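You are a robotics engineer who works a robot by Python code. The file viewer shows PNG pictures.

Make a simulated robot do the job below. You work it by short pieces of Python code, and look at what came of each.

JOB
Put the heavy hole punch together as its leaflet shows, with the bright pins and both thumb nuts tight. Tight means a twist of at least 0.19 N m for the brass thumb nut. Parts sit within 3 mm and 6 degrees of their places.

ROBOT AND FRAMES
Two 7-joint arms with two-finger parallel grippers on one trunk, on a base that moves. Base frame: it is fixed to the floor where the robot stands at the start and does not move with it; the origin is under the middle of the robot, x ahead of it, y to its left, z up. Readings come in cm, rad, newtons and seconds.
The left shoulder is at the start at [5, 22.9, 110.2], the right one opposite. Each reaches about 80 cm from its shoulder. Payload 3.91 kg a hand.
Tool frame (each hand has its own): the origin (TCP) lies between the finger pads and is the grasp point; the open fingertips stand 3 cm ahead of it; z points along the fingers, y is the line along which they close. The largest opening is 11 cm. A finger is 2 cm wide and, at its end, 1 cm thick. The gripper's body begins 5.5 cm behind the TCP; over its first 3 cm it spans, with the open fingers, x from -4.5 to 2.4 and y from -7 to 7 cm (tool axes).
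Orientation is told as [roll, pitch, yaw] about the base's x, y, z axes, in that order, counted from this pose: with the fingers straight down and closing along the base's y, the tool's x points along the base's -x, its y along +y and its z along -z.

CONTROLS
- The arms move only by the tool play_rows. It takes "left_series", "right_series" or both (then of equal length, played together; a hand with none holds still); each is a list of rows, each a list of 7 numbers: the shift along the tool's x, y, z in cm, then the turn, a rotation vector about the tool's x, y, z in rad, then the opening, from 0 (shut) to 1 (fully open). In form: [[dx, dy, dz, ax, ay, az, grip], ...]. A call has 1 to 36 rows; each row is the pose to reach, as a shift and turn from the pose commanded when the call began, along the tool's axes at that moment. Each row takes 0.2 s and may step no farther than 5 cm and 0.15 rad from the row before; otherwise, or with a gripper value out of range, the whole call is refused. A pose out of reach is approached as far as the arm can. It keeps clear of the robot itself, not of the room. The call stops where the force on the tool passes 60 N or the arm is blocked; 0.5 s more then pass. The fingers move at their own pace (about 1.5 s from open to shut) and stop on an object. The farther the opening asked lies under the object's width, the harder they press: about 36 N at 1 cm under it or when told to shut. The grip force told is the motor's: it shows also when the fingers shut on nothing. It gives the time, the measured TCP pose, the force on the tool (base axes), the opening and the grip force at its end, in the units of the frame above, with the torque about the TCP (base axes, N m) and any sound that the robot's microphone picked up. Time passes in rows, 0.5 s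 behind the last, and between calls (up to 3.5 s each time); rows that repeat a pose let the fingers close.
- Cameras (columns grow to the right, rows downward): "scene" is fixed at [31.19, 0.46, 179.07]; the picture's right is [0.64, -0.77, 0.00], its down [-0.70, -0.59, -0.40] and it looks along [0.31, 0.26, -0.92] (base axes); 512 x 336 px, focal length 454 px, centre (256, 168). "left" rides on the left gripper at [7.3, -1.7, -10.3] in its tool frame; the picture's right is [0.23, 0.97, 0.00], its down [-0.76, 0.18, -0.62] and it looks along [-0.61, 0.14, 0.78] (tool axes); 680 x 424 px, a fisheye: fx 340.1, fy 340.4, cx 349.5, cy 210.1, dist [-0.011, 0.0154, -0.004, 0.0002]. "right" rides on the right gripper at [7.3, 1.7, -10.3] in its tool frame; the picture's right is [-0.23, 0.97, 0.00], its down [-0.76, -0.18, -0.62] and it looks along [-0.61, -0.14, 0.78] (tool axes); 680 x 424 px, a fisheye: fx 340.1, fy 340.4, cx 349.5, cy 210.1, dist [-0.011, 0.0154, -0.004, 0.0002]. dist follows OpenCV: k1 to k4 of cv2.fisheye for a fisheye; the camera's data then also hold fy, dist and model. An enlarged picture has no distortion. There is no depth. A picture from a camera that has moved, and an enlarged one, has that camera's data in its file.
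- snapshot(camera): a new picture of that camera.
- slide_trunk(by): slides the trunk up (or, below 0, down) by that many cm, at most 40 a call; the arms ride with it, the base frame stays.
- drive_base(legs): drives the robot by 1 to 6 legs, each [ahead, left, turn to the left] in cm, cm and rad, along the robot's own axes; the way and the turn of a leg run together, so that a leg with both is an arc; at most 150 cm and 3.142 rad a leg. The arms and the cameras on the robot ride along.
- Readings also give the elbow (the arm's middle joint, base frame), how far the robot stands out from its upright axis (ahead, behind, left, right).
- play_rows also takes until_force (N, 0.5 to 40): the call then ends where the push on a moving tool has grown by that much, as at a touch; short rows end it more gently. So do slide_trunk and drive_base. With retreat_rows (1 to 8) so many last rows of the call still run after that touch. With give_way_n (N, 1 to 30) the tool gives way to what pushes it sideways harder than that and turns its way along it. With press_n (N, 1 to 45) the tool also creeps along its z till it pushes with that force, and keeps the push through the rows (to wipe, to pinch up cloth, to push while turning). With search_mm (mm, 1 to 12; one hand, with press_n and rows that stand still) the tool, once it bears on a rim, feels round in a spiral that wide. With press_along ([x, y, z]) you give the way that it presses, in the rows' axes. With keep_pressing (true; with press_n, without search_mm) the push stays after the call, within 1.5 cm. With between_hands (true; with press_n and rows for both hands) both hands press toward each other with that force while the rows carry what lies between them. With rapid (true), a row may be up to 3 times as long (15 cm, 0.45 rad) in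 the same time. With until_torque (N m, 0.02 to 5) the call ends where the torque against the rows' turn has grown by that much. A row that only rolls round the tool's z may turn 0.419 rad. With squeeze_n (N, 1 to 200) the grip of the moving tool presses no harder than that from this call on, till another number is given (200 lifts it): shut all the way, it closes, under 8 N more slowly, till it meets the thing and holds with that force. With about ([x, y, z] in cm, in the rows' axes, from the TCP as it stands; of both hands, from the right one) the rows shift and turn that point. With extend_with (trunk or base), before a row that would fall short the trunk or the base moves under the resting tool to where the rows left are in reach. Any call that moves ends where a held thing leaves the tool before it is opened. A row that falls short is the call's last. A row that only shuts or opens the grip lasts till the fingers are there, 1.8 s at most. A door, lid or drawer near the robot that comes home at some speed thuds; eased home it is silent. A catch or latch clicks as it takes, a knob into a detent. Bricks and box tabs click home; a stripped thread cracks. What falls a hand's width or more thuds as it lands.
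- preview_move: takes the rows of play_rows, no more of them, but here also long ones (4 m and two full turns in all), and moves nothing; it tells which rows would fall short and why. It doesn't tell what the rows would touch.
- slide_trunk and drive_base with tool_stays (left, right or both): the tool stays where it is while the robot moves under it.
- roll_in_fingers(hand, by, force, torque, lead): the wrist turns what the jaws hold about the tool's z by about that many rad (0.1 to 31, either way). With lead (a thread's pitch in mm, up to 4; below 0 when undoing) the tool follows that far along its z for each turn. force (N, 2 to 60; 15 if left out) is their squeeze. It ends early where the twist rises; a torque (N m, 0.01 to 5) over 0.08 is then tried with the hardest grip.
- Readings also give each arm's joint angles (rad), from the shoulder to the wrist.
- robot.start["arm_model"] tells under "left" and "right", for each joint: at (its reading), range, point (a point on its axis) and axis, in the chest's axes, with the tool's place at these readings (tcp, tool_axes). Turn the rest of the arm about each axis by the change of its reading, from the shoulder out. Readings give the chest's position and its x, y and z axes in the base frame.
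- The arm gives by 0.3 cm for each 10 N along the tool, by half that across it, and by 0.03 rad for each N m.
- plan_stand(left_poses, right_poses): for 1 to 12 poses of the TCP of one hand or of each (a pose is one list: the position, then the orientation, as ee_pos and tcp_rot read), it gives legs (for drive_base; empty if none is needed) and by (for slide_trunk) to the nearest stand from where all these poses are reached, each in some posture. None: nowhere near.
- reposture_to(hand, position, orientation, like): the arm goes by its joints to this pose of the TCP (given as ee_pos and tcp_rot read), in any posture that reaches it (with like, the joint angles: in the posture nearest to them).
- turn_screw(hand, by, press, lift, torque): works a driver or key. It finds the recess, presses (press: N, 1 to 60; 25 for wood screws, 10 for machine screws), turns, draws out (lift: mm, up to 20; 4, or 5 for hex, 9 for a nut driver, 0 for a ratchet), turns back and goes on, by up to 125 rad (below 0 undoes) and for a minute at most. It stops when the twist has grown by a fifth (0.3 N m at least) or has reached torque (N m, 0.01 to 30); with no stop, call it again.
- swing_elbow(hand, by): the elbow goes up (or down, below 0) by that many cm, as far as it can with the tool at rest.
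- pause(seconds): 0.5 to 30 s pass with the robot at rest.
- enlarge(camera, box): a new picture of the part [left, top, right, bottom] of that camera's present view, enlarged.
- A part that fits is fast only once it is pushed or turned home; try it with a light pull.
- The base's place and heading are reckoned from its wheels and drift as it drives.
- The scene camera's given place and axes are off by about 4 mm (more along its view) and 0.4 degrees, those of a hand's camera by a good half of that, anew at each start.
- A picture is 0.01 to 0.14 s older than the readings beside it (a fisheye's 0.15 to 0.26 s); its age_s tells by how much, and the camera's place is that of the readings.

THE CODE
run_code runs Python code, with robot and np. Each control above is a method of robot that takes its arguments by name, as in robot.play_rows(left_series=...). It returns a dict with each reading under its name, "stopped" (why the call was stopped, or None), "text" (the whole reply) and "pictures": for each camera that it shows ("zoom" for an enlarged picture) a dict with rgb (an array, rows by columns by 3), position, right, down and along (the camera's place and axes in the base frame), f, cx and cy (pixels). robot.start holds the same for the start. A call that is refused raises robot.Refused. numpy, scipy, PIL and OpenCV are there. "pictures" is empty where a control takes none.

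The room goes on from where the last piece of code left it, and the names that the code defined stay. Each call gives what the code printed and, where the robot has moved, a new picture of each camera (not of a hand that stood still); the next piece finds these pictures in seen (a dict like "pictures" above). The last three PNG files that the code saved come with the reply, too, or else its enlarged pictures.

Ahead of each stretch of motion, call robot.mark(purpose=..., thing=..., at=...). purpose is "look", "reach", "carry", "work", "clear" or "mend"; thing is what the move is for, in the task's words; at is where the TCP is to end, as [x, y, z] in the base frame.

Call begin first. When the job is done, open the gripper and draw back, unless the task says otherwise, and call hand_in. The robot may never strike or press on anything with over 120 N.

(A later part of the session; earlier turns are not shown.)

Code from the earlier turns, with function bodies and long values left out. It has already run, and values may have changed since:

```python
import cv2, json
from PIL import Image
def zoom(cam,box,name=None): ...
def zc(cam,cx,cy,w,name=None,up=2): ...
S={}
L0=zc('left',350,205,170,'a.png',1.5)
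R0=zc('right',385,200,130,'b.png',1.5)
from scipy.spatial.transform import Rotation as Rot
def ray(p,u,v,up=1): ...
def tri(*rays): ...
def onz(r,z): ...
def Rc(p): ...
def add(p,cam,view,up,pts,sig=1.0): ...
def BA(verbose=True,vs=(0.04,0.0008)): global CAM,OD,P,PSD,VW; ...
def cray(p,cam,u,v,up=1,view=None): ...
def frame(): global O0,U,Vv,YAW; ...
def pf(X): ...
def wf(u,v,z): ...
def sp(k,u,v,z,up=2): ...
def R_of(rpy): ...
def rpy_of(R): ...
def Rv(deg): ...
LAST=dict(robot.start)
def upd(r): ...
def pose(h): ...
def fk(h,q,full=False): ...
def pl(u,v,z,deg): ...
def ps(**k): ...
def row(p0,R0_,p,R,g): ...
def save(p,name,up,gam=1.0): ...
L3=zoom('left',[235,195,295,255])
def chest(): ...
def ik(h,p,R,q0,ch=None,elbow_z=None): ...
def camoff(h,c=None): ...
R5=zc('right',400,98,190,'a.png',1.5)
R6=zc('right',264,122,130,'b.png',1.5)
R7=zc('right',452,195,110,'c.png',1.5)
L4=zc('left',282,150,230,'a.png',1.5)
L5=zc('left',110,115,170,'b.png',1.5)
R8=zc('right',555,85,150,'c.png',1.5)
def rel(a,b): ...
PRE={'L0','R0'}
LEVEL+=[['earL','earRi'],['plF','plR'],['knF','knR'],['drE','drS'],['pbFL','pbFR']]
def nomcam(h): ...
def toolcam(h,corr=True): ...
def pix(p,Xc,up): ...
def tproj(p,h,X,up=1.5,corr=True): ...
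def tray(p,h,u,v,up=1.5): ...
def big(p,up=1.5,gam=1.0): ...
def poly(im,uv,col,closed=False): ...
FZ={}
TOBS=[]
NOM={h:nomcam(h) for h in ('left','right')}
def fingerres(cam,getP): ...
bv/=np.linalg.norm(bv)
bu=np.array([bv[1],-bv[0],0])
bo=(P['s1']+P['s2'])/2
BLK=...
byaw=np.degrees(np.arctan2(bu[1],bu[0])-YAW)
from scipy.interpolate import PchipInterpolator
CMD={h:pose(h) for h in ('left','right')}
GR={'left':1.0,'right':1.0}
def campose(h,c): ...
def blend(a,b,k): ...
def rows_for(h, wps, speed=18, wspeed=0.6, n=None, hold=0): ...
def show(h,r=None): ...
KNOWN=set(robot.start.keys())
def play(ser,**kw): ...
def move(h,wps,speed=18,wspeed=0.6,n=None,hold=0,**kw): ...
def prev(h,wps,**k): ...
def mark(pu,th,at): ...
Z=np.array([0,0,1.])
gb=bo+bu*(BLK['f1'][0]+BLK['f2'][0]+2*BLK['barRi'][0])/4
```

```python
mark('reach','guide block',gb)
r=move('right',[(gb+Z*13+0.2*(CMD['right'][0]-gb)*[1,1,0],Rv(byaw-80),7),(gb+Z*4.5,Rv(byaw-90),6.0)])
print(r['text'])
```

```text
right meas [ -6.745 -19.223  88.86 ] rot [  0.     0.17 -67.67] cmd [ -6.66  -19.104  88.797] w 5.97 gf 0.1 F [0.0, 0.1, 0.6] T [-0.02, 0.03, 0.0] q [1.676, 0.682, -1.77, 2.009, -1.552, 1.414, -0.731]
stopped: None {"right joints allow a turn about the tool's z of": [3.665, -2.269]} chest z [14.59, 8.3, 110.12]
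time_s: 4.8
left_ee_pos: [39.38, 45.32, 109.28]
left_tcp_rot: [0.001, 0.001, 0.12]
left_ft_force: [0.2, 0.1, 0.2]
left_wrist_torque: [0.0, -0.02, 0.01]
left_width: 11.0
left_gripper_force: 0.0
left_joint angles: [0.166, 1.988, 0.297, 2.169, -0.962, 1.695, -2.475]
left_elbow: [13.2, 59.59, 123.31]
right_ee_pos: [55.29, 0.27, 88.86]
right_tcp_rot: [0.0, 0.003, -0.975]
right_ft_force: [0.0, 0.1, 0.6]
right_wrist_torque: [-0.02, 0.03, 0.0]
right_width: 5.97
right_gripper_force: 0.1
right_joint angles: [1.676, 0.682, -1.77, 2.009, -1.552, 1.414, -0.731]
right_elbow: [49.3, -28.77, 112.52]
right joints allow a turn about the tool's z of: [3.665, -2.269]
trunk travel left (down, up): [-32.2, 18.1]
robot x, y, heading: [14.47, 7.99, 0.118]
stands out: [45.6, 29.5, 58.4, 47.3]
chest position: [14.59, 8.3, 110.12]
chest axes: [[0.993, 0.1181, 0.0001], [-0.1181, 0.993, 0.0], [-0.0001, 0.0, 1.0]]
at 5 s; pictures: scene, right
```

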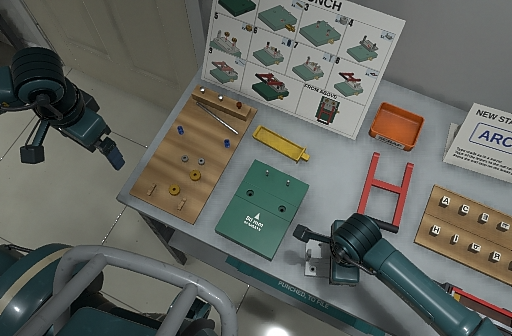

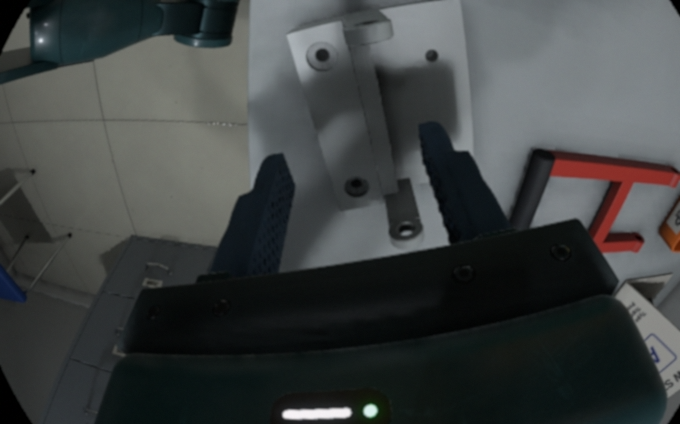

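```python
def wcam(p,cam,view=None):
    R=Rc(p);c=CAM[cam];vw=VW.get(view,np.zeros(6));o=p['position']+R@c[:3]+vw[:3];R2=Rot.from_rotvec(R@c[3:]+vw[3:]).as_matrix()@R
    if cam=='scene' or view in PRE:
        Q=Rot.from_rotvec([0,0,OD[2]]).as_matrix();o=Q@o+[OD[0],OD[1],0];R2=Q@R2
    return o,R2
def wproj(p,cam,X,up=1.5,view=None):
    o,R=wcam(p,cam,view);return pix(p,(np.atleast_2d(X)-o)@R,up)
def zb(cam,cx,cy,w,name=None,gam=1.0,up=None):
    if cam=='scene': p=zc(cam,cx,cy,w)
    else:
        l=min(max(cx-w/2,0),680-w);t=min(max(cy-w/2,0),424-w);p=zoom(cam,[round(l),round(t),round(l+w),round(t+w)])
    if name: Image.fromarray(big(p,up or (2 if cam=='scene' else 1.5),gam)).save(name)
    return p
def pred(p,cam,names,view=None):
    up=2 if cam=='scene' else 1.5
    print({n:tuple(wproj(p,cam,P[n],up,view)[0].round().astype(int).tolist()) for n in names})
R9=zb('right',380,122,245,'a.png',0.8);pred(R9,'right',['s1','s2','f1','f2','h1','earRi','barRi','c1'])
R10=zb('right',595,200,170,'b.png',0.8)
print(pf(campose('right',R9)[0]))
```

```text
{'s1': (275, 330), 's2': (401, 815), 'f1': (136, 225), 'f2': (346, 896), 'h1': (685, 317), 'earRi': (571, 959), 'barRi': (545, 831), 'c1': (830, 22)}
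[ -6.599 -19.174  88.801]
at 5 s; pictures: a.png, b.png
```

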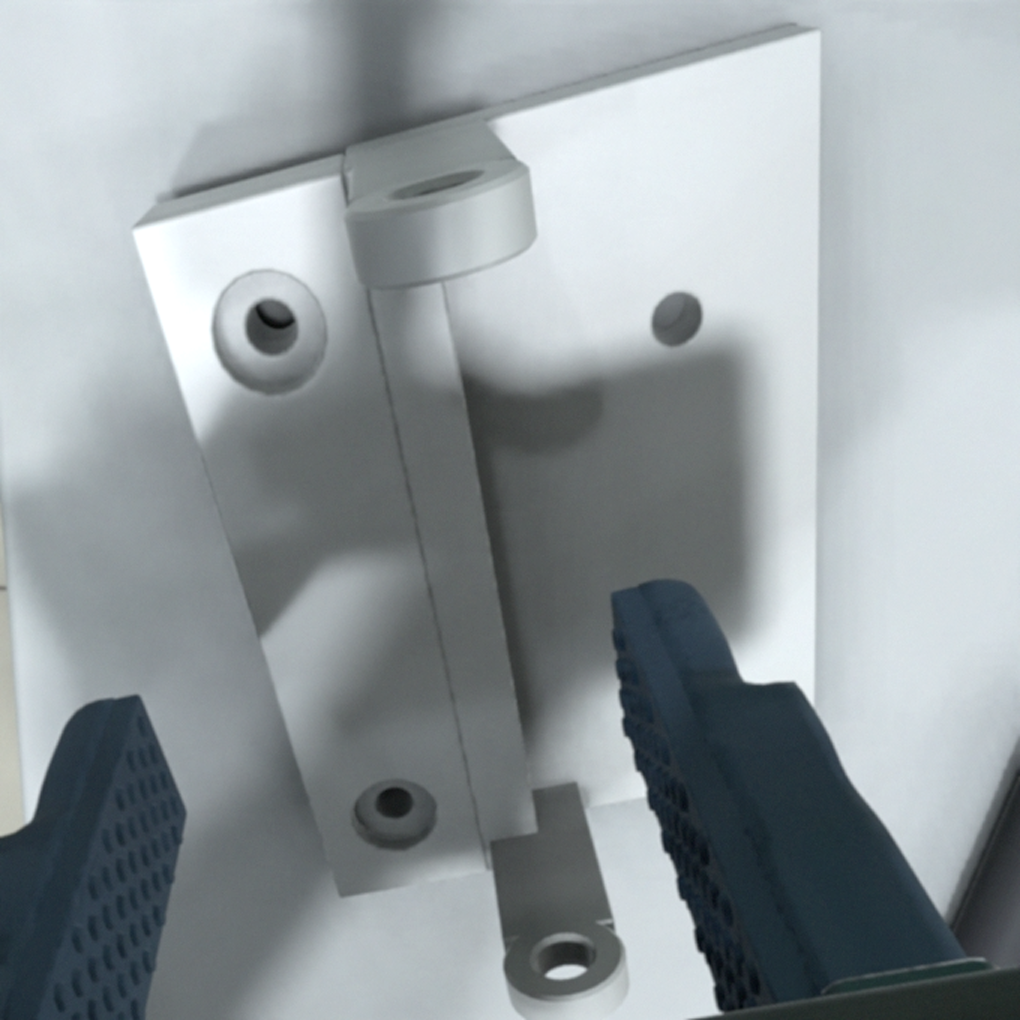

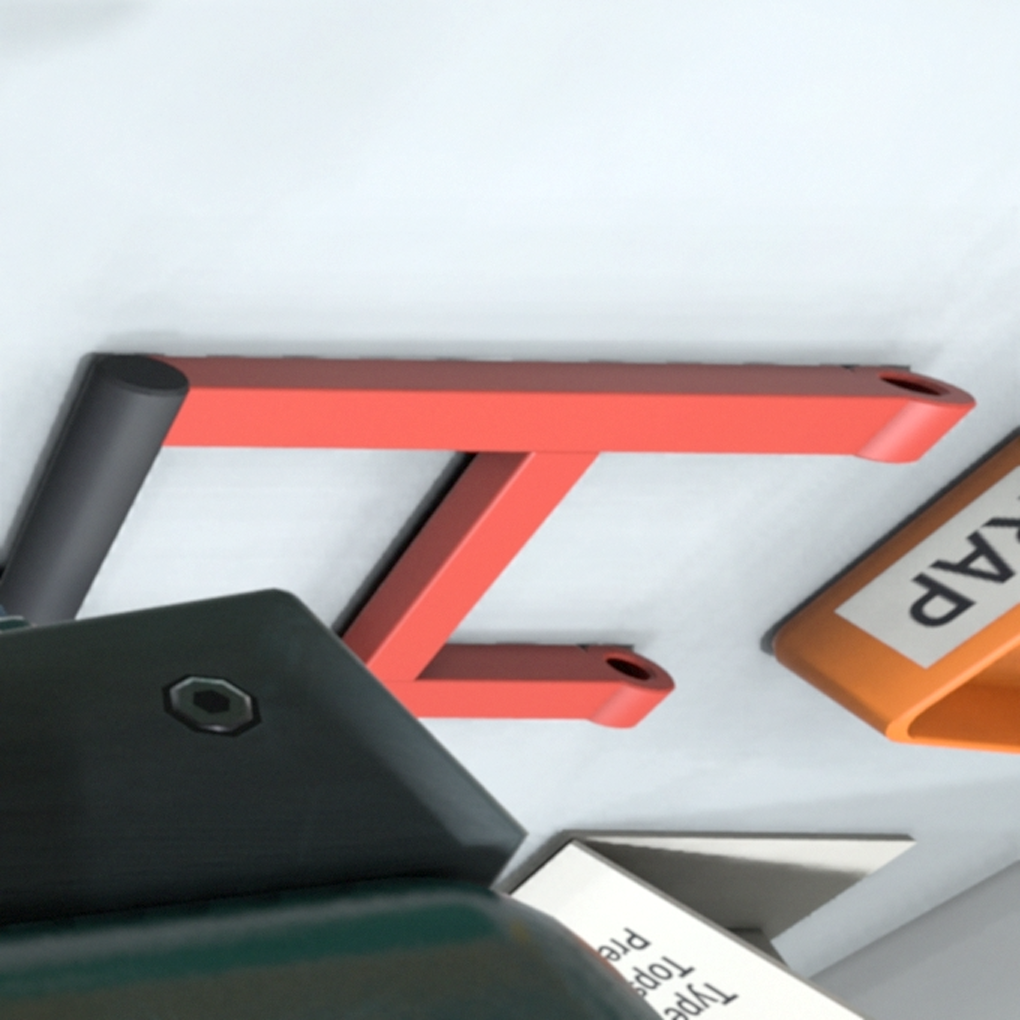

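```python
add(R9,'right','R2',1.5,dict(s1=(270,332),s2=(395,814.5),f1=(133,229),f2=(340,897),h1=(677,319),earRi=(565,960),barRi=(537,832),c1=(821,28),earL=(436,184)))
add(R10,'right','R2',1.5,dict(cb1=(602,452),cb2=(534,451),cb3=(415,680),lvLo=(914,385),lvRi=(628,668),hLo=(142,374)),1.5)
add(S['lever'],'scene','s',2,dict(cb1=(428,236),cb2=(417,277),cb3=(636,302),lvRi=(671,148),hLo=(299,516),lvLo=(427,68)),1.5)
add(L5,'left','L1',1.5,dict(lvRi=(452,993),hLo=(391,736),cb1=(494,915),cb2=(473,892),cb3=(367,917)),1.5)
LEVEL+=[['lvLo','lvRi'],['cb1','cb3']]
VS=(0.06,0.0015)
BA(False,vs=VS);frame()
def vpose(h,p,view):
    o,R=wcam(p,h,view);t,Rt=toolcam(h);u,_,vt=np.linalg.svd(R@Rt.T);RT=u@vt;return o-RT@t,RT
def desc(ps_): return pf(ps_[0]),np.degrees(rpy_of(ps_[1])-[0,0,YAW]).round(2)
print(desc(vpose('right',R9,'R2')),desc(CMD['right']))
bv=P['s1']-P['s2']+P['f1']-P['f2']+P['c1']-P['c2'];bv[2]=0;bv/=np.linalg.norm(bv);bu=np.array([bv[1],-bv[0],0]);bo=(P['s1']+P['s2'])/2
BLK={n:np.array([(P[n]-bo)@bu,(P[n]-bo)@bv,P[n][2]-bo[2]]) for n in ['s1','s2','f1','f2','barRi','h1','h2','c1','c2','earL','earRi']};print(BLK)
byaw=np.degrees(np.arctan2(bu[1],bu[0])-YAW);print(byaw)
gb=bo+bu*(BLK['f1'][0]+BLK['f2'][0]+2*BLK['barRi'][0])/4;gb[2]=P['c1'][2]+0.22+3;print(gb,pf(gb))
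for n in ['cb1','cb2','cb3','lvLo','lvRi','hLo','stL','stR','FRb']: print(n,pf(P[n]))
```

```text
rms 0.53 worst [('bdFL', 'L1', np.float64(1.3)), ('triL', 'L0', np.float64(1.2)), ('bdFR', 'R0', np.float64(1.1)), ('triR', 'L0', np.float64(1.1)), ('FLb', 's', np.float64(1.1))]
scene [-0.208  0.242  0.373] [-5.044  0.277  6.967] sd [0.222 0.229 0.12 ]
left [ 0.076 -0.055  0.385] [ 3.168 -0.584  3.704] sd [0.034 0.038 0.045]
right [-0.196 -0.021  0.033] [2.075 0.248 0.879] sd [0.032 0.034 0.045]
(array([ -6.521, -19.142,  88.81 ]), array([  0.  ,   0.17, -67.74])) (array([ -6.606, -19.086,  88.797]), array([  0.  ,   0.  , -67.88]))
{'s1': array([ 0.002,  3.999, -0.   ]), 's2': array([-0.002, -3.999,  0.   ]), 'f1': array([-1.365,  5.555, -0.001]), 'f2': array([-1.377, -5.565,  0.001]), 'barRi': array([ 2.388, -4.916,  0.002]), 'h1': array([ 5.593,  2.577, -1.413]), 'h2': array([ 5.613, -2.623, -1.413]), 'c1': array([ 7.563,  5.57 , -1.414]), 'c2': array([ 7.579, -5.585, -1.413]), 'earL': array([2.407, 5.586, 3.391]), 'earRi': array([ 2.413, -4.947,  3.391])}
22.015000031696655
[55.293  0.358 84.224] [ -6.671 -19.119  84.224]
cb1 [ 17.    -19.205  81.205]
cb2 [ 15.508 -19.401  81.253]
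cb3 [ 17.991 -25.846  81.205]
lvLo [ 22.721 -16.98   80.696]
lvRi [ 23.785 -25.004  80.696]
hLo [  6.824 -19.238  80.707]
stL [ 5.694  2.607 85.164]
stR [ 5.7   -2.585 85.164]
FRb [-10.962  -6.959  80.154]
at 5 s; pictures: none, as the robot has not moved
```

```python
CMD['right']=blend(CMD['right'],vpose('right',R9,'R2'),0.8)
def grip(h,w,**kw): return play({h:[[0,0,0,0,0,0,w/11]]},**kw)
r=move('right',[(gb,Rv(byaw-90),5.2)],speed=8)
r=grip('right',0)
```

```text
right meas [ -6.747 -19.224  84.23 ] rot [ -0.17   0.   -68.13] cmd [ -6.671 -19.119  84.224] w 5.13 gf 0.1 F [0.4, 0.1, 0.8] T [-0.02, 0.05, -0.02] q [1.597, 0.663, -1.84, 1.984, -1.653, 1.33, -0.71]
stopped: None {"right joints allow a turn about the tool's z of": [3.665, -2.269]} chest z [14.58, 8.27, 110.41]
right meas [ -6.757 -19.222  84.25 ] rot [ -0.17   0.   -68.13] cmd [ -6.671 -19.119  84.224] w 3.78 gf 35.9 F [-0.5, 0.0, 0.7] T [-0.13, -0.03, 0.0] q [1.597, 0.665, -1.84, 1.986, -1.653, 1.332, -0.71]
stopped: None {'left_mean force': [-0.12, -0.15, -0.56], 'right_mean force': [-0.16, -0.05, 0.19], "right joints allow a turn about the tool's z of": [3.665, -2.269]} chest z [14.58, 8.27, 110.41]
at 7 s; pictures: scene, right
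```

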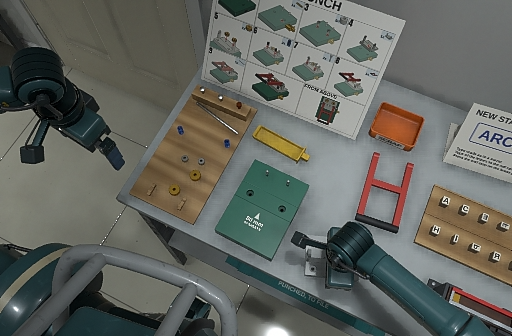

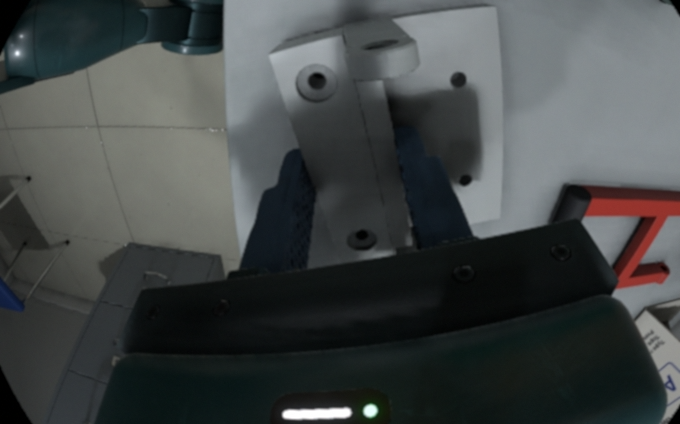

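```python
R11=zb('right',385,135,270,'a.png',0.8)
hold=wf(-17,-35,95)
mark('carry','guide block',hold)
r=move('right',[(gb+Z*4,),(hold,Rv(-80))],speed=14,hold=2)
R12=zb('right',385,135,270,'b.png',0.8)
for n in ['knF','knR','plF','plR','drE','drS']: print(n,pf(P[n]))
```

```text
right meas [-16.981 -35.03   94.99 ] rot [ -0.06  -0.06 -80.11] cmd [-17. -35.  95.] w 3.77 gf 36.1 F [-0.4, -0.6, -4.0] T [-0.06, 0.08, -0.03] q [1.857, 1.393, -1.721, 2.37, -1.44, 1.63, -0.852]
stopped: None {'left_mean force': [0.25, 0.17, 0.03], 'right_mean force': [0.11, -0.69, -5.08], "right joints allow a turn about the tool's z of": [3.84, -2.094]} chest z [14.67, 8.16, 110.2]
knF [14.02  -3.756 81.328]
knR [15.304 -3.825 81.328]
plF [12.658 -1.669 81.78 ]
plR [16.984 -1.987 81.78 ]
drE [16.642 -1.648 80.994]
drS [17.333 10.147 80.994]
at 10 s; pictures: scene, right, a.png, b.png
```

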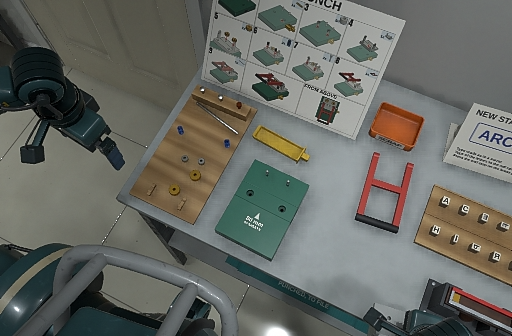

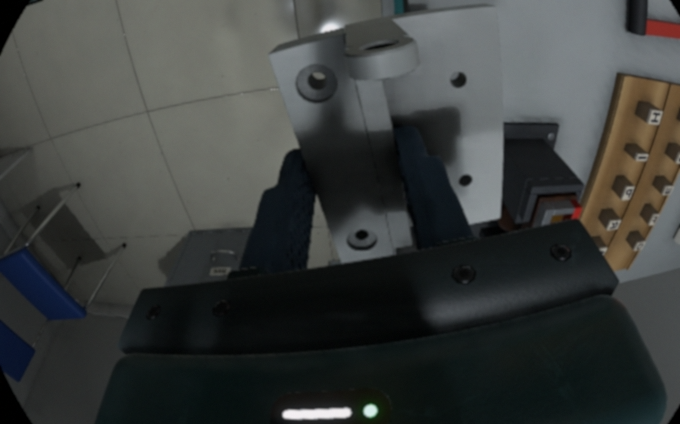

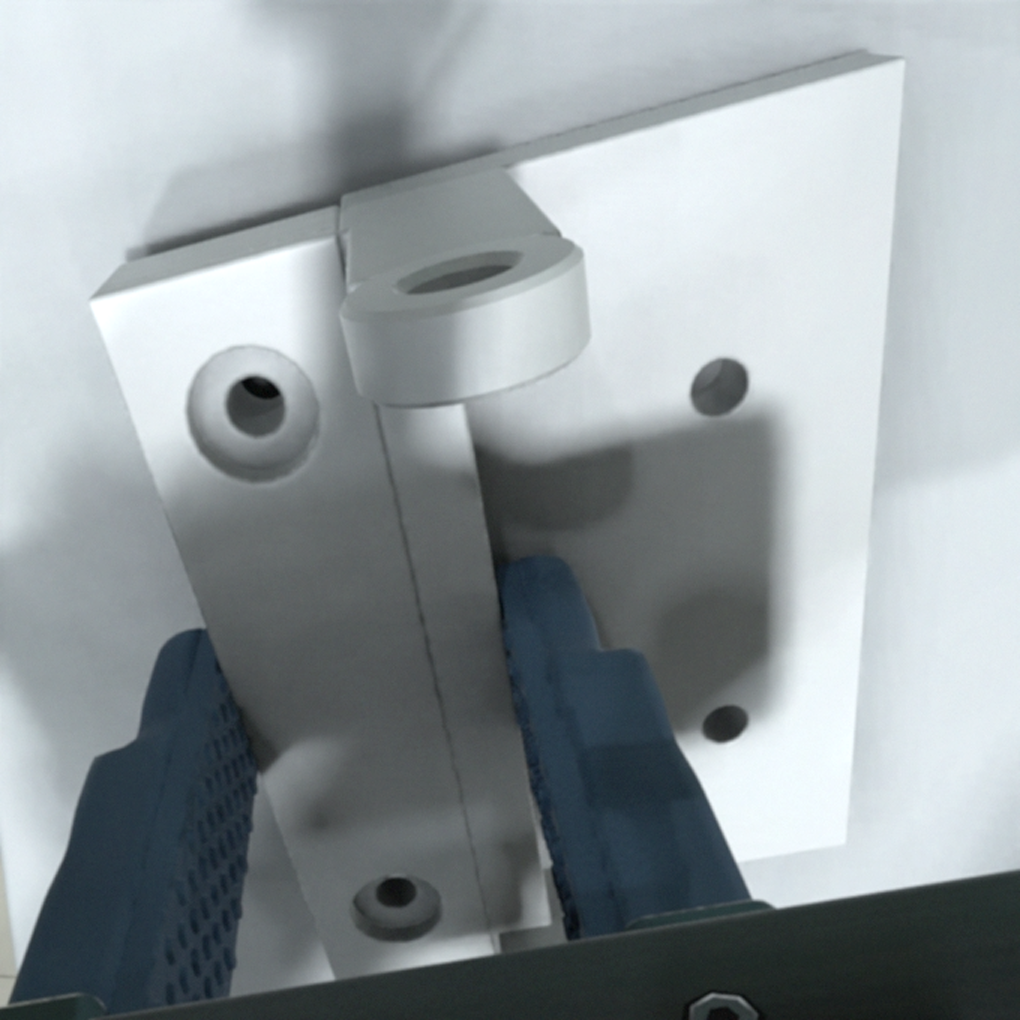

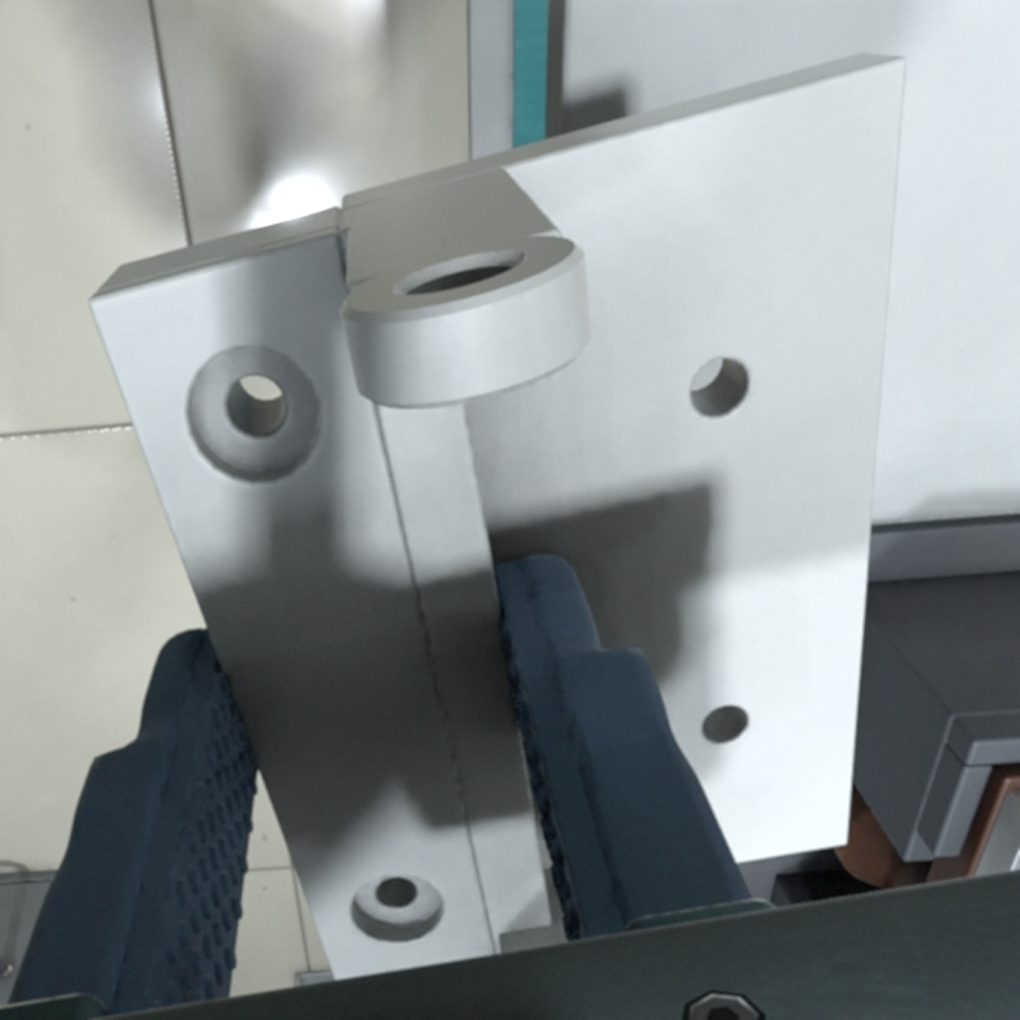

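```python
dyaw=-3.4
dv=np.array([np.sin(np.radians(3.4)),np.cos(np.radians(3.4))])
kc=(pf(P['knF'])+pf(P['knR']))[:2]/2;pc=(pf(P['plF'])+pf(P['plR']))[:2]/2;print(kc,pc)
gd=wf(*(pc-dv*1.27),79.9+0.3+3);print(pf(gd))
prev('left',[(gd+Z*12,Rv(90+dyaw),4),(gd,)])
q0=np.array(LAST['left_joint angles'])
q1,e,el=ik('left',gd+Z*12,Rv(90+dyaw),[1.8,0.1,-1.8,0.85,-1.2,1.4,-0.8],None,114);print(q1,e,el)
c,A=chest()
for s in np.linspace(0,1,11):
    T,RT,pts=fk('left',q0+s*(q1-q0),True);print(round(s,1),pf(A@T+c),(A@RT)[:,2],pf(A@pts[3]+c))
```

```text
[14.662 -3.791] [14.821 -1.828]
[14.746 -3.096 83.2  ]
19 left hand would fall short: row 7, 8, 9, 10, 11, 12, 13, 14, 15, 16, 17, 18, 19 (row 7: joint 1, 2 at its end (1 is at the shoulder); short by 0.8 cm and 0.035 rad; another posture of the arm reaches the last pose; with extend_with the robot looks for a place from which the rows are in reach)
[ 1.703  0.098 -1.709  0.844 -1.39   1.565 -0.807] 0.0 [ 47.404  36.18  114.004]
0.0 [-12.981  28.127 109.172] [-0.001 -0.001 -1.   ] [-35.709  47.223 123.377]
0.1 [ -9.949  30.757 107.678] [ 0.078 -0.213 -0.974] [-35.622  49.259 117.609]
0.2 [ -6.617  31.946 104.808] [ 0.127 -0.393 -0.91 ] [-33.87   49.93  111.957]
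0.3 [ -2.922  30.975 101.184] [ 0.134 -0.536 -0.834] [-30.622  49.216 107.054]
0.4 [ 0.886 27.658 97.584] [ 0.096 -0.633 -0.768] [-26.255  47.176 103.434]
0.5 [ 4.359 22.393 94.62 ] [ 0.024 -0.678 -0.735] [-21.295  43.942 101.457]
0.6 [ 7.119 16.033 92.572] [-0.063 -0.665 -0.745] [-16.348  39.705 101.271]
0.7 [ 9.122  9.618 91.453] [-0.136 -0.586 -0.799] [-12.014  34.696 102.794]
0.8 [10.726  4.051 91.273] [-0.165 -0.442 -0.881] [ -8.812  29.168 105.74 ]
0.9 [12.486 -0.173 92.31 ] [-0.123 -0.241 -0.963] [ -7.111  23.376 109.658]
1.0 [14.746 -3.095 95.199] [ 0.  0. -1.] [ -7.097  17.558 114.004]
at 10 s; pictures: scene
```

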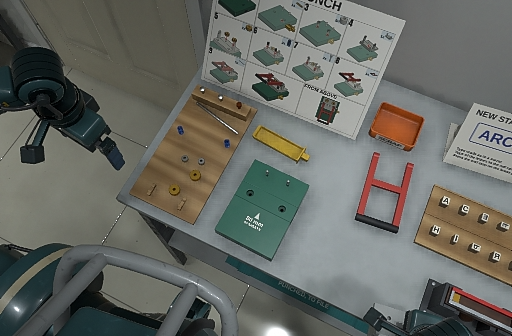

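```python
tp=wf(13.5,-2,101)
q1,e,el=ik('left',tp,Rv(90+dyaw),[1.8,0.1,-1.8,0.85,-1.2,1.4,-0.8],None,117);print(q1,e,el)
print(min((A@fk('left',q0+s*(q1-q0))[0]+c)[2] for s in np.linspace(0,1,21)))
mark('reach','chip drawer',gd)
r=upd(robot.reposture_to(hand='left',position=list(map(float,tp)),orientation=list(map(float,rpy_of(Rv(90+dyaw)))),like=list(map(float,q1))))
print(r['stopped']);CMD['left']=(tp,Rv(90+dyaw));show('left')
if not r['stopped'] and np.linalg.norm(pose('left')[0]-tp)<0.6:
    r=move('left',[(gd+Z*4,Rv(90+dyaw),3.2)],speed=12)
```

```text
[ 1.799  0.15  -1.67   0.92  -1.352  1.656 -0.776] 0.0 [ 46.596  37.716 117.003]
96.03349621695266
None
left meas [ 13.562  -1.98  100.97 ] rot [ 0.11 -0.11 86.34] cmd [ 13.5  -2.  101. ] w 11.0 gf 0.0 F [-0.2, 0.5, 0.3] T [-0.02, 0.01, -0.04] q [1.785, 0.147, -1.639, 0.909, -1.381, 1.674, -0.782]
left meas [14.681 -3.183 87.23 ] rot [ 0.23 -0.06 86.45] cmd [14.746 -3.096 87.2  ] w 3.17 gf 0.0 F [0.3, -0.4, 0.2] T [0.02, -0.02, 0.0] q [1.559, 0.091, -1.714, 0.831, -1.48, 1.457, -0.81]
stopped: None {"left joints allow a turn about the tool's z of": [2.094, -3.84]} chest z [14.68, 8.27, 110.14]
at 17 s; pictures: scene, left
```

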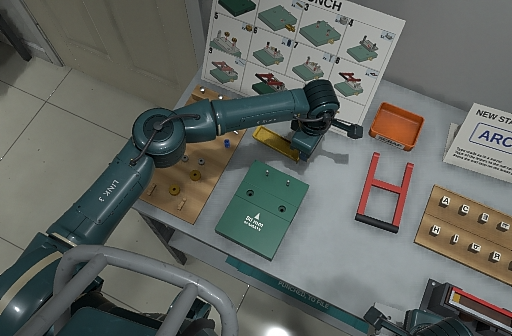

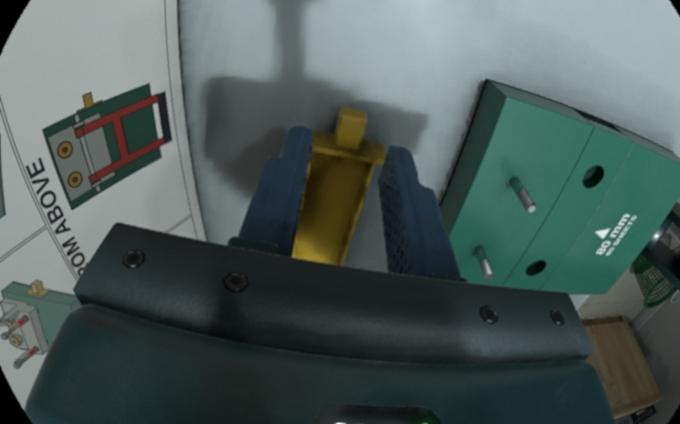

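```python
L6=zb('left',345,185,180,'a.png',0.7);pred(L6,'left',['knF','knR','plF','plR'])
L7=zb('left',570,185,220,'b.png',0.7);pred(L7,'left',['BR','pkR','pkL','stR','stL','tri','lnRR','lnFR'])
L8=zb('left',110,148,150,'c.png',1)
```

```text
{'knF': (625, 185), 'knR': (490, 157), 'plF': (720, 421), 'plR': (288, 330)}
{'BR': (137, 328), 'pkR': (421, 526), 'pkL': (220, 774), 'stR': (188, 612), 'stL': (74, 786), 'tri': (424, 680), 'lnRR': (435, 379), 'lnFR': (615, 411)}
at 17 s; pictures: a.png, b.png, c.png
```

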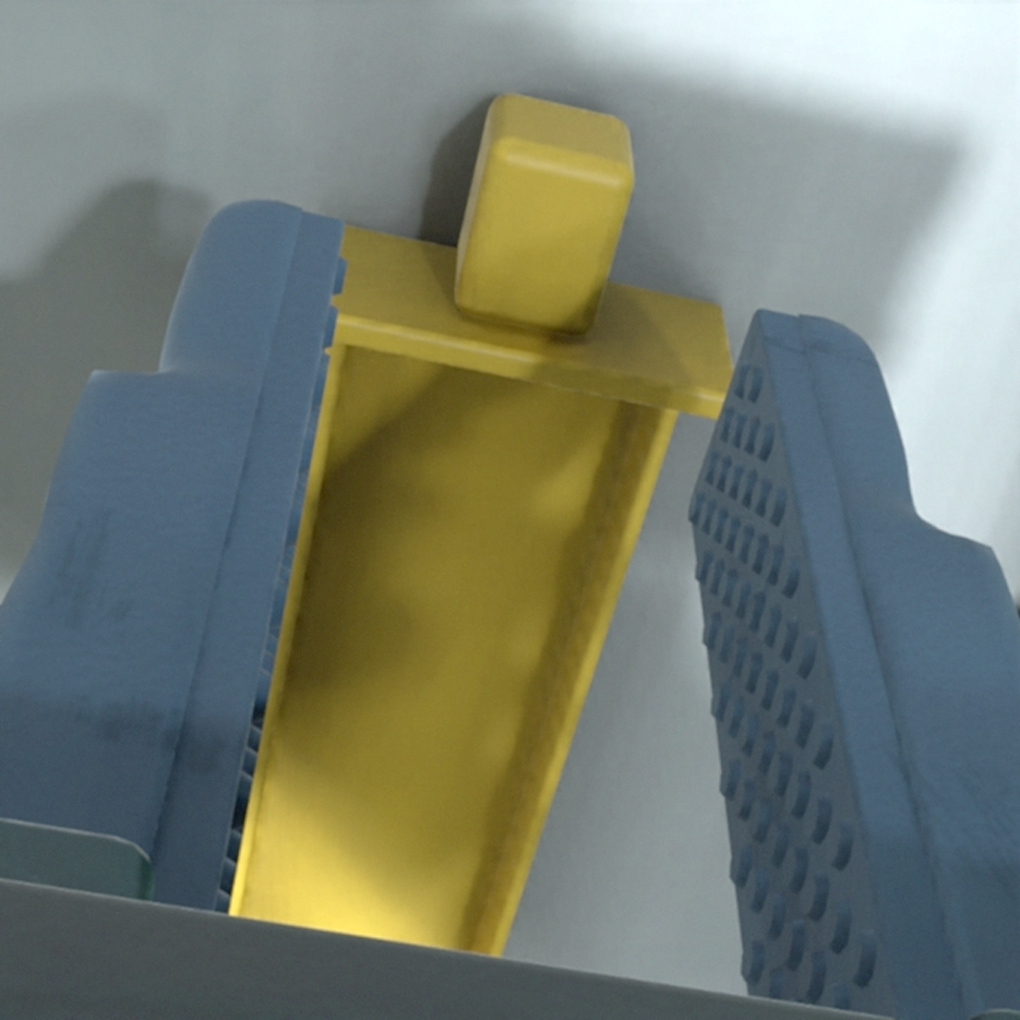

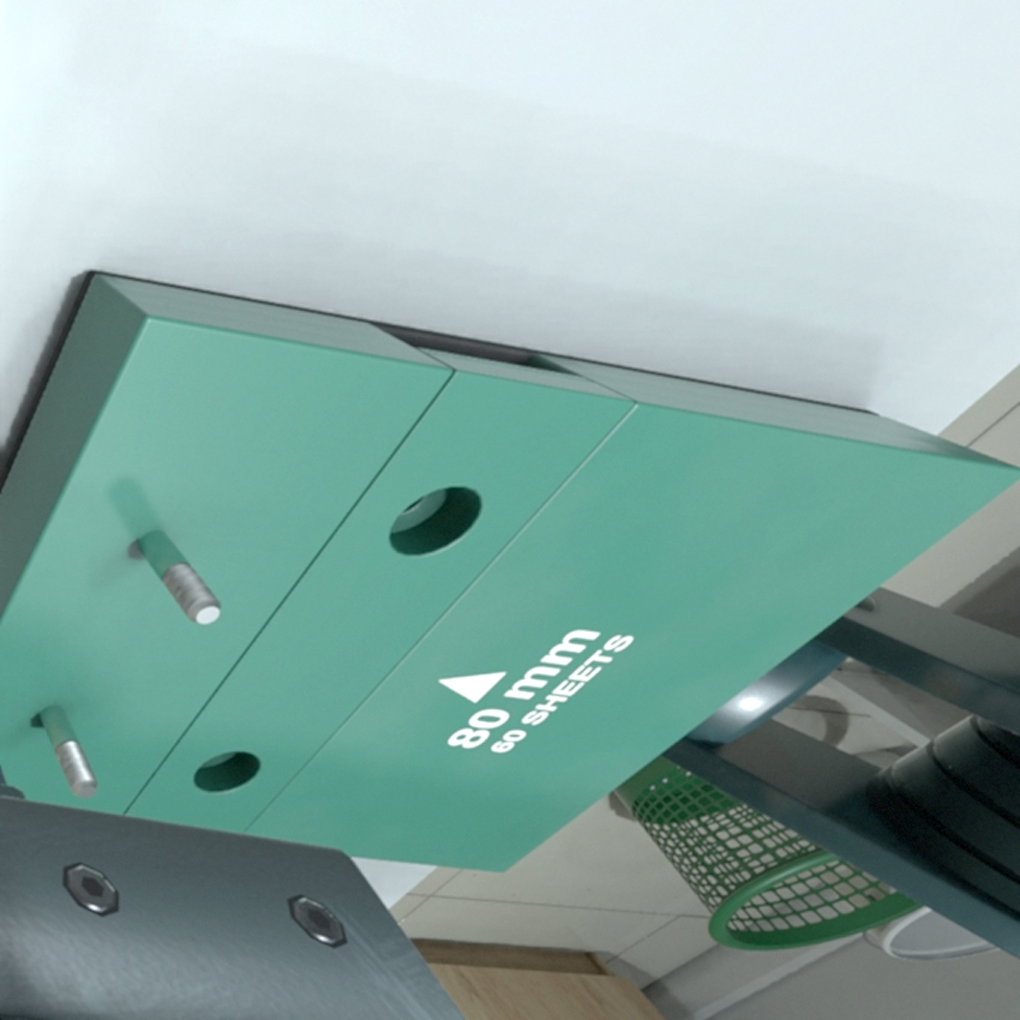

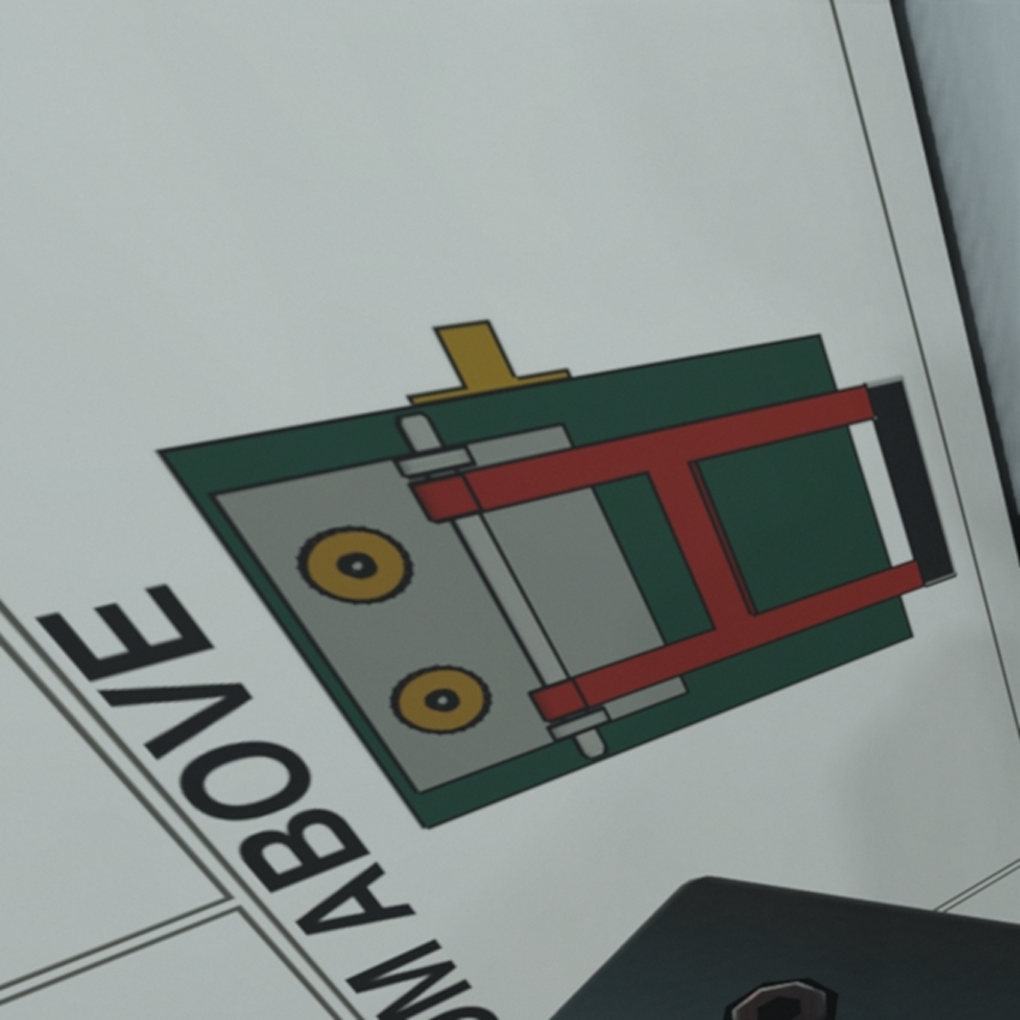

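```python
add(L7,'left','L2',1.5,dict(BR=(147,318),pkR=(435,520.5),pkL=(227,772),stR=(207.5,614),stL=(85,787),tri=(438,681),lnRR=(454,370),lnFR=(638,404),FL=(503,872)),1.5)
add(L6,'left','L2',1.5,dict(knF=(633,180),knR=(496,151)),3)
BA(False,vs=VS);frame()
print(desc(vpose('left',L6,'L2')),desc(CMD['left']),desc(campose('left',L6)))
def onp(r,X,n): o,d=r;return o+d*((X-o)@n)/(d@n)
for n in ['knF','knR','plF','plR','drE','drS','stL','stR','BR','FRb']: print(n,pf(P[n]))
print('slot')
for uv in [(415,347),(378,326),(591,379),(540,355),(91,270),(101,275)]: print(uv,pf(onp(cray(L7,'left',*uv,1.5,'L2'),P['BR'],Vv)))
for uv in [(469,383),(506,592),(463,395),(501,605),(486,315),(528,532)]: print(uv,pf(onp(cray(L3,'left',*uv,1.5,'L0'),P['BL'],Vv)))
print('drawer')
for uv in [(678,411),(502,956),(331,348),(229,913)]: print(uv,pf(onz(cray(L6,'left',*uv,1.5,'L2'),81.1)))
DU=np.cos(np.radians(3.4))*U-np.sin(np.radians(3.4))*Vv;DV=np.cross(Z,DU)
Xf=onz(cray(L6,'left',678,411,1.5,'L2'),81.1)
for uv in [(300,517),(300,472),(800,413),(800,372)]: print(uv,pf(onp(cray(R7,'right',*uv,1.5,'R1'),Xf,DU)))
for uv in [(199,544),(183,479)]: print('plate',uv,pf(onp(cray(R7,'right',*uv,1.5,'R1'),P['plF'],DU)))
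for uv in [(500,349),(500,377),(700,390)]: print('pl top',uv,pf(onz(cray(L6,'left',*uv,1.5,'L2'),P['plF'][2])))
for uv in [(722,306),(400,237)]: print('pl bot',uv,pf(onz(cray(L6,'left',*uv,1.5,'L2'),79.9)))
```

```text
rms 0.56 worst [('lnRR', 'R0', np.float64(1.3)), ('tri', 'L2', np.float64(1.2)), ('bdFL', 'L1', np.float64(1.2)), ('FLb', 's', np.float64(1.1)), ('triL', 'L0', np.float64(1.1))]
scene [-0.222  0.27   0.386] [-4.692  0.877  7.533] sd [0.218 0.228 0.11 ]
left [ 0.097 -0.075  0.425] [ 1.915 -2.362  4.25 ] sd [0.033 0.035 0.043]
right [-0.198 -0.029  0.018] [1.178 0.004 1.676] sd [0.032 0.033 0.043]
(array([14.911, -3.149, 87.281]), array([ 0.13,  0.02, 86.49])) (array([14.741, -3.023, 87.2  ]), array([ 0.  ,  0.  , 86.68])) (array([14.881, -3.246, 87.338]), array([ 0.15,  0.05, 86.55]))
knF [14.001 -3.722 81.436]
knR [15.289 -3.793 81.436]
plF [12.631 -1.664 81.875]
plR [16.954 -1.979 81.875]
drE [16.611 -1.642 81.093]
drS [17.296 10.14  81.093]
stL [ 5.635  2.588 85.322]
stR [ 5.618 -2.586 85.325]
BR [ 7.959 -6.927 82.886]
FRb [-10.952  -6.956  80.2  ]
slot
(415, 347) [ 1.606 -6.927 81.409]
(378, 326) [ 1.521 -6.927 80.131]
(591, 379) [-2.337 -6.927 81.464]
(540, 355) [-2.378 -6.927 80.112]
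(91, 270) [ 7.826 -6.927 79.734]
(101, 275) [ 7.721 -6.927 80.033]
(469, 383) [-1.564  6.935 81.512]
(506, 592) [ 1.956  6.935 81.606]
(463, 395) [-1.628  6.935 81.832]
(501, 605) [ 1.916  6.935 81.906]
(486, 315) [-1.743  6.935 80.333]
(528, 532) [ 2.109  6.935 80.224]
drawer
(678, 411) [13.021 -1.168 81.1  ]
(502, 956) [13.569  7.267 81.1  ]
(331, 348) [16.612 -1.321 81.1  ]
(229, 913) [17.151  7.023 81.1  ]
(300, 517) [13.094  0.062 81.228]
(300, 472) [13.108  0.302 79.987]
(800, 413) [13.579  8.24  81.216]
(800, 372) [13.601  8.594 80.118]
plate (199, 544) [12.63  -1.682 81.855]
plate (183, 479) [12.632 -1.645 79.971]
pl top (500, 349) [14.99  -2.004 81.875]
pl top (500, 377) [14.944 -1.703 81.875]
pl top (700, 390) [13.005 -1.873 81.875]
pl bot (722, 306) [12.604 -1.817 79.9  ]
pl bot (400, 237) [16.069 -2.051 79.9  ]
at 17 s; pictures: none, as the robot has not moved
```

```python
CMD['left']=blend(CMD['left'],vpose('left',L6,'L2'),0.8)
dyaw=-3.6;gd=wf(14.70,-3.14,83.3)
r=move('left',[(gd,Rv(90+dyaw),2.6)],speed=8)
r=grip('left',0)
L9=zb('left',345,185,180,'a.png',0.7)
L10=zb('left',570,185,220,'b.png',0.7);pred(L10,'left',['BR','pkR','pkL','stR','stL','tri','lnRR','lnFR'])
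print(desc(campose('left',L9)))
```

```text
left meas [14.614 -2.965 83.3  ] rot [ 0.23 -0.06 86.53] cmd [14.7  -3.14 83.3 ] w 2.76 gf 0.0 F [-0.2, -0.3, -0.2] T [-0.02, -0.02, -0.03] q [1.494, 0.082, -1.735, 0.81, -1.506, 1.396, -0.817]
stopped: None {"left joints allow a turn about the tool's z of": [2.094, -3.84]} chest z [14.68, 8.27, 110.14]
left meas [14.601 -2.982 83.25 ] rot [-0.   -0.11 86.47] cmd [14.7  -3.14 83.3 ] w 1.27 gf 36.3 F [0.2, 0.3, -0.1] T [0.05, 0.01, -0.01] q [1.494, 0.08, -1.737, 0.812, -1.51, 1.396, -0.813]
stopped: None {'left_mean force': [-0.21, 0.29, 0.08], 'right_mean force': [0.0, -0.09, -5.04], "left joints allow a turn about the tool's z of": [2.094, -3.84]} chest z [14.68, 8.27, 110.14]
{'BR': (261, 413), 'pkR': (596, 647), 'pkL': (308, 907), 'stR': (324, 778), 'stL': (152, 956), 'tri': (569, 813), 'lnRR': (645, 476), 'lnFR': (873, 515)}
(array([14.728, -3.092, 83.238]), array([-0.05, -0.31, 86.53]))
at 19 s; pictures: scene, left, a.png, b.png
```

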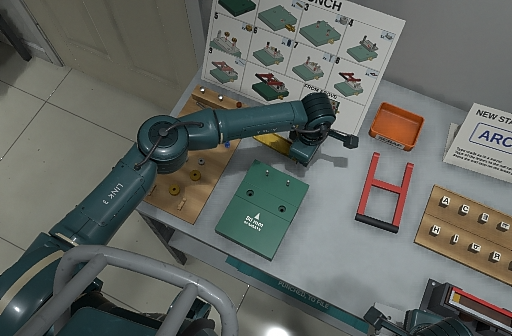

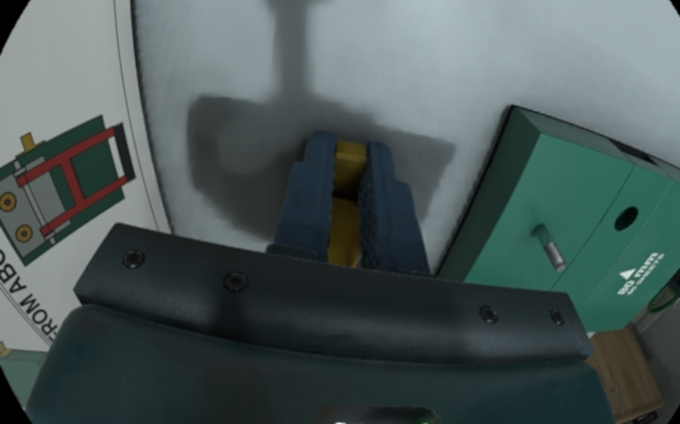

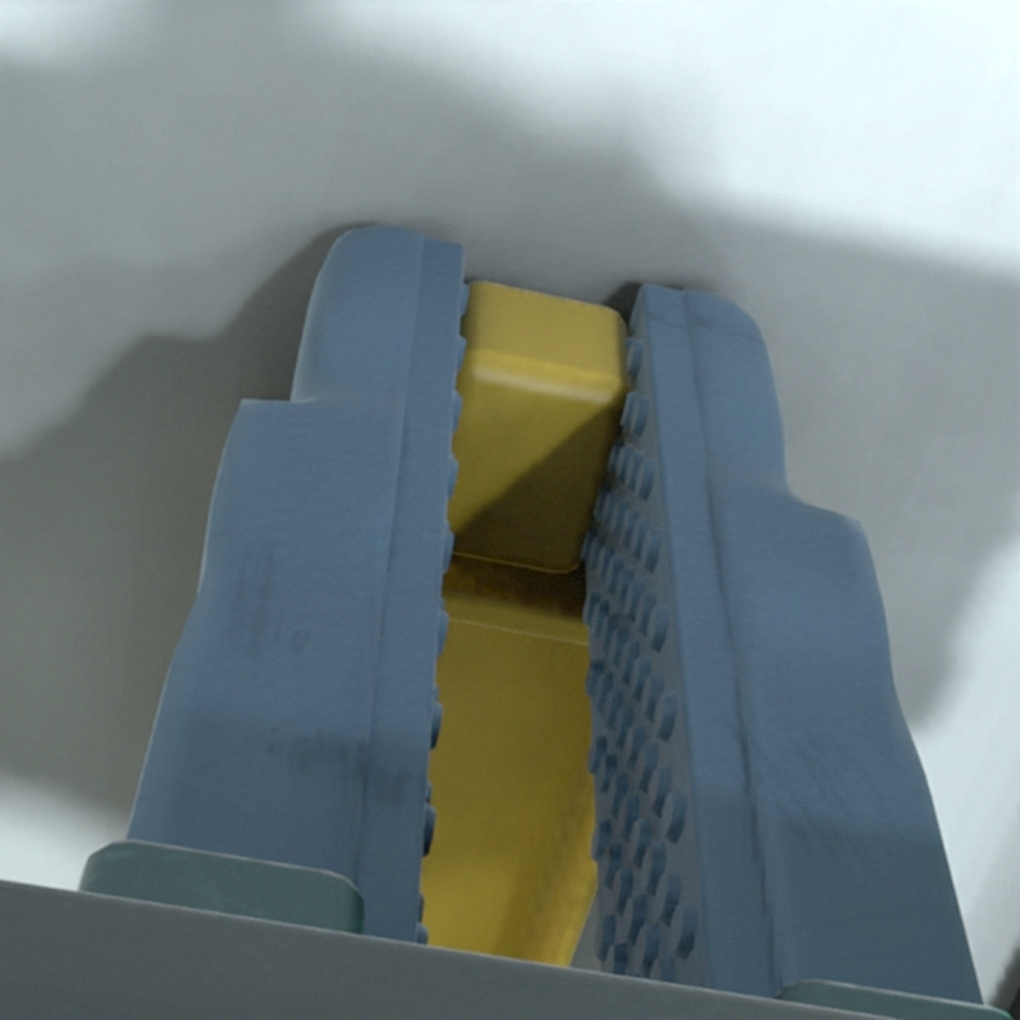

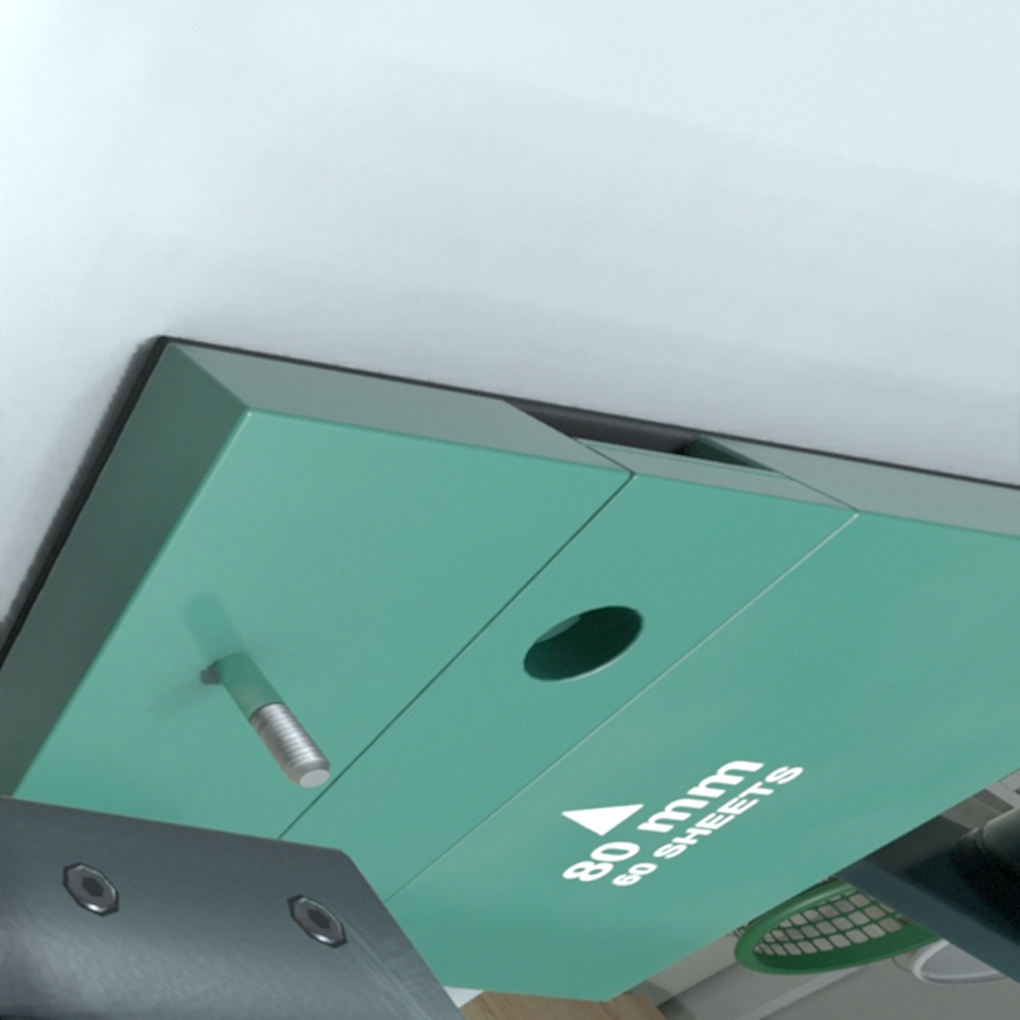

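```python
add(L10,'left','L3',1.5,dict(BR=(248,410),pkR=(583,643),stR=(314,778),tri=(562,812),lnRR=(634,473),lnFR=(858,513),FL=(609,1001),triR=(644,804),triL=(601,836)),1.5)
BA(False,vs=VS);frame()
g_act=vpose('left',L10,'L3');print(desc(g_act),desc(CMD['left']))
for uv in [(572,436),(506,400),(780,472),(704,437),(163,336),(172,344)]: print(uv,pf(onp(cray(L10,'left',*uv,1.5,'L3'),P['BR'],Vv)))
CMD['left']=blend(CMD['left'],g_act,0.7);zg=CMD['left'][0][2]
Rd=Rot.from_rotvec([0,0,np.radians(90-desc(CMD['left'])[1][2])]).as_matrix()@CMD['left'][1]
wps=[(wf(14.3,-5.5,87.3),),(wf(9,-19,88),),(wf(0.3,-21.8,86),Rd),(wf(0.02,-21.5,zg+0.42),Rd)]
prev('left',wps,speed=14)
```

```text
rms 0.57 worst [('lnRR', 'R0', np.float64(1.5)), ('bdFL', 'L1', np.float64(1.2)), ('triL', 'L0', np.float64(1.2)), ('tri', 'L2', np.float64(1.2)), ('stR', 'R0', np.float64(1.2))]
scene [-0.233  0.277  0.347] [-4.424  1.066  7.346] sd [0.218 0.228 0.108]
left [ 0.101 -0.074  0.422] [ 1.916 -2.294  4.025] sd [0.031 0.034 0.041]
right [-0.196 -0.033  0.023] [0.918 0.043 1.578] sd [0.031 0.033 0.042]
(array([14.611, -3.114, 83.257]), array([-0.03, -0.29, 86.53])) (array([14.662, -3.148, 83.3  ]), array([ 0.  ,  0.  , 86.39]))
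(572, 436) [ 1.729 -6.934 81.522]
(506, 400) [ 1.741 -6.934 80.161]
(780, 472) [-2.078 -6.934 81.54 ]
(704, 437) [-2.006 -6.934 80.306]
(163, 336) [ 7.908 -6.934 79.927]
(172, 344) [ 7.92  -6.934 80.299]
14 every row is in reach
at 19 s; pictures: scene
```

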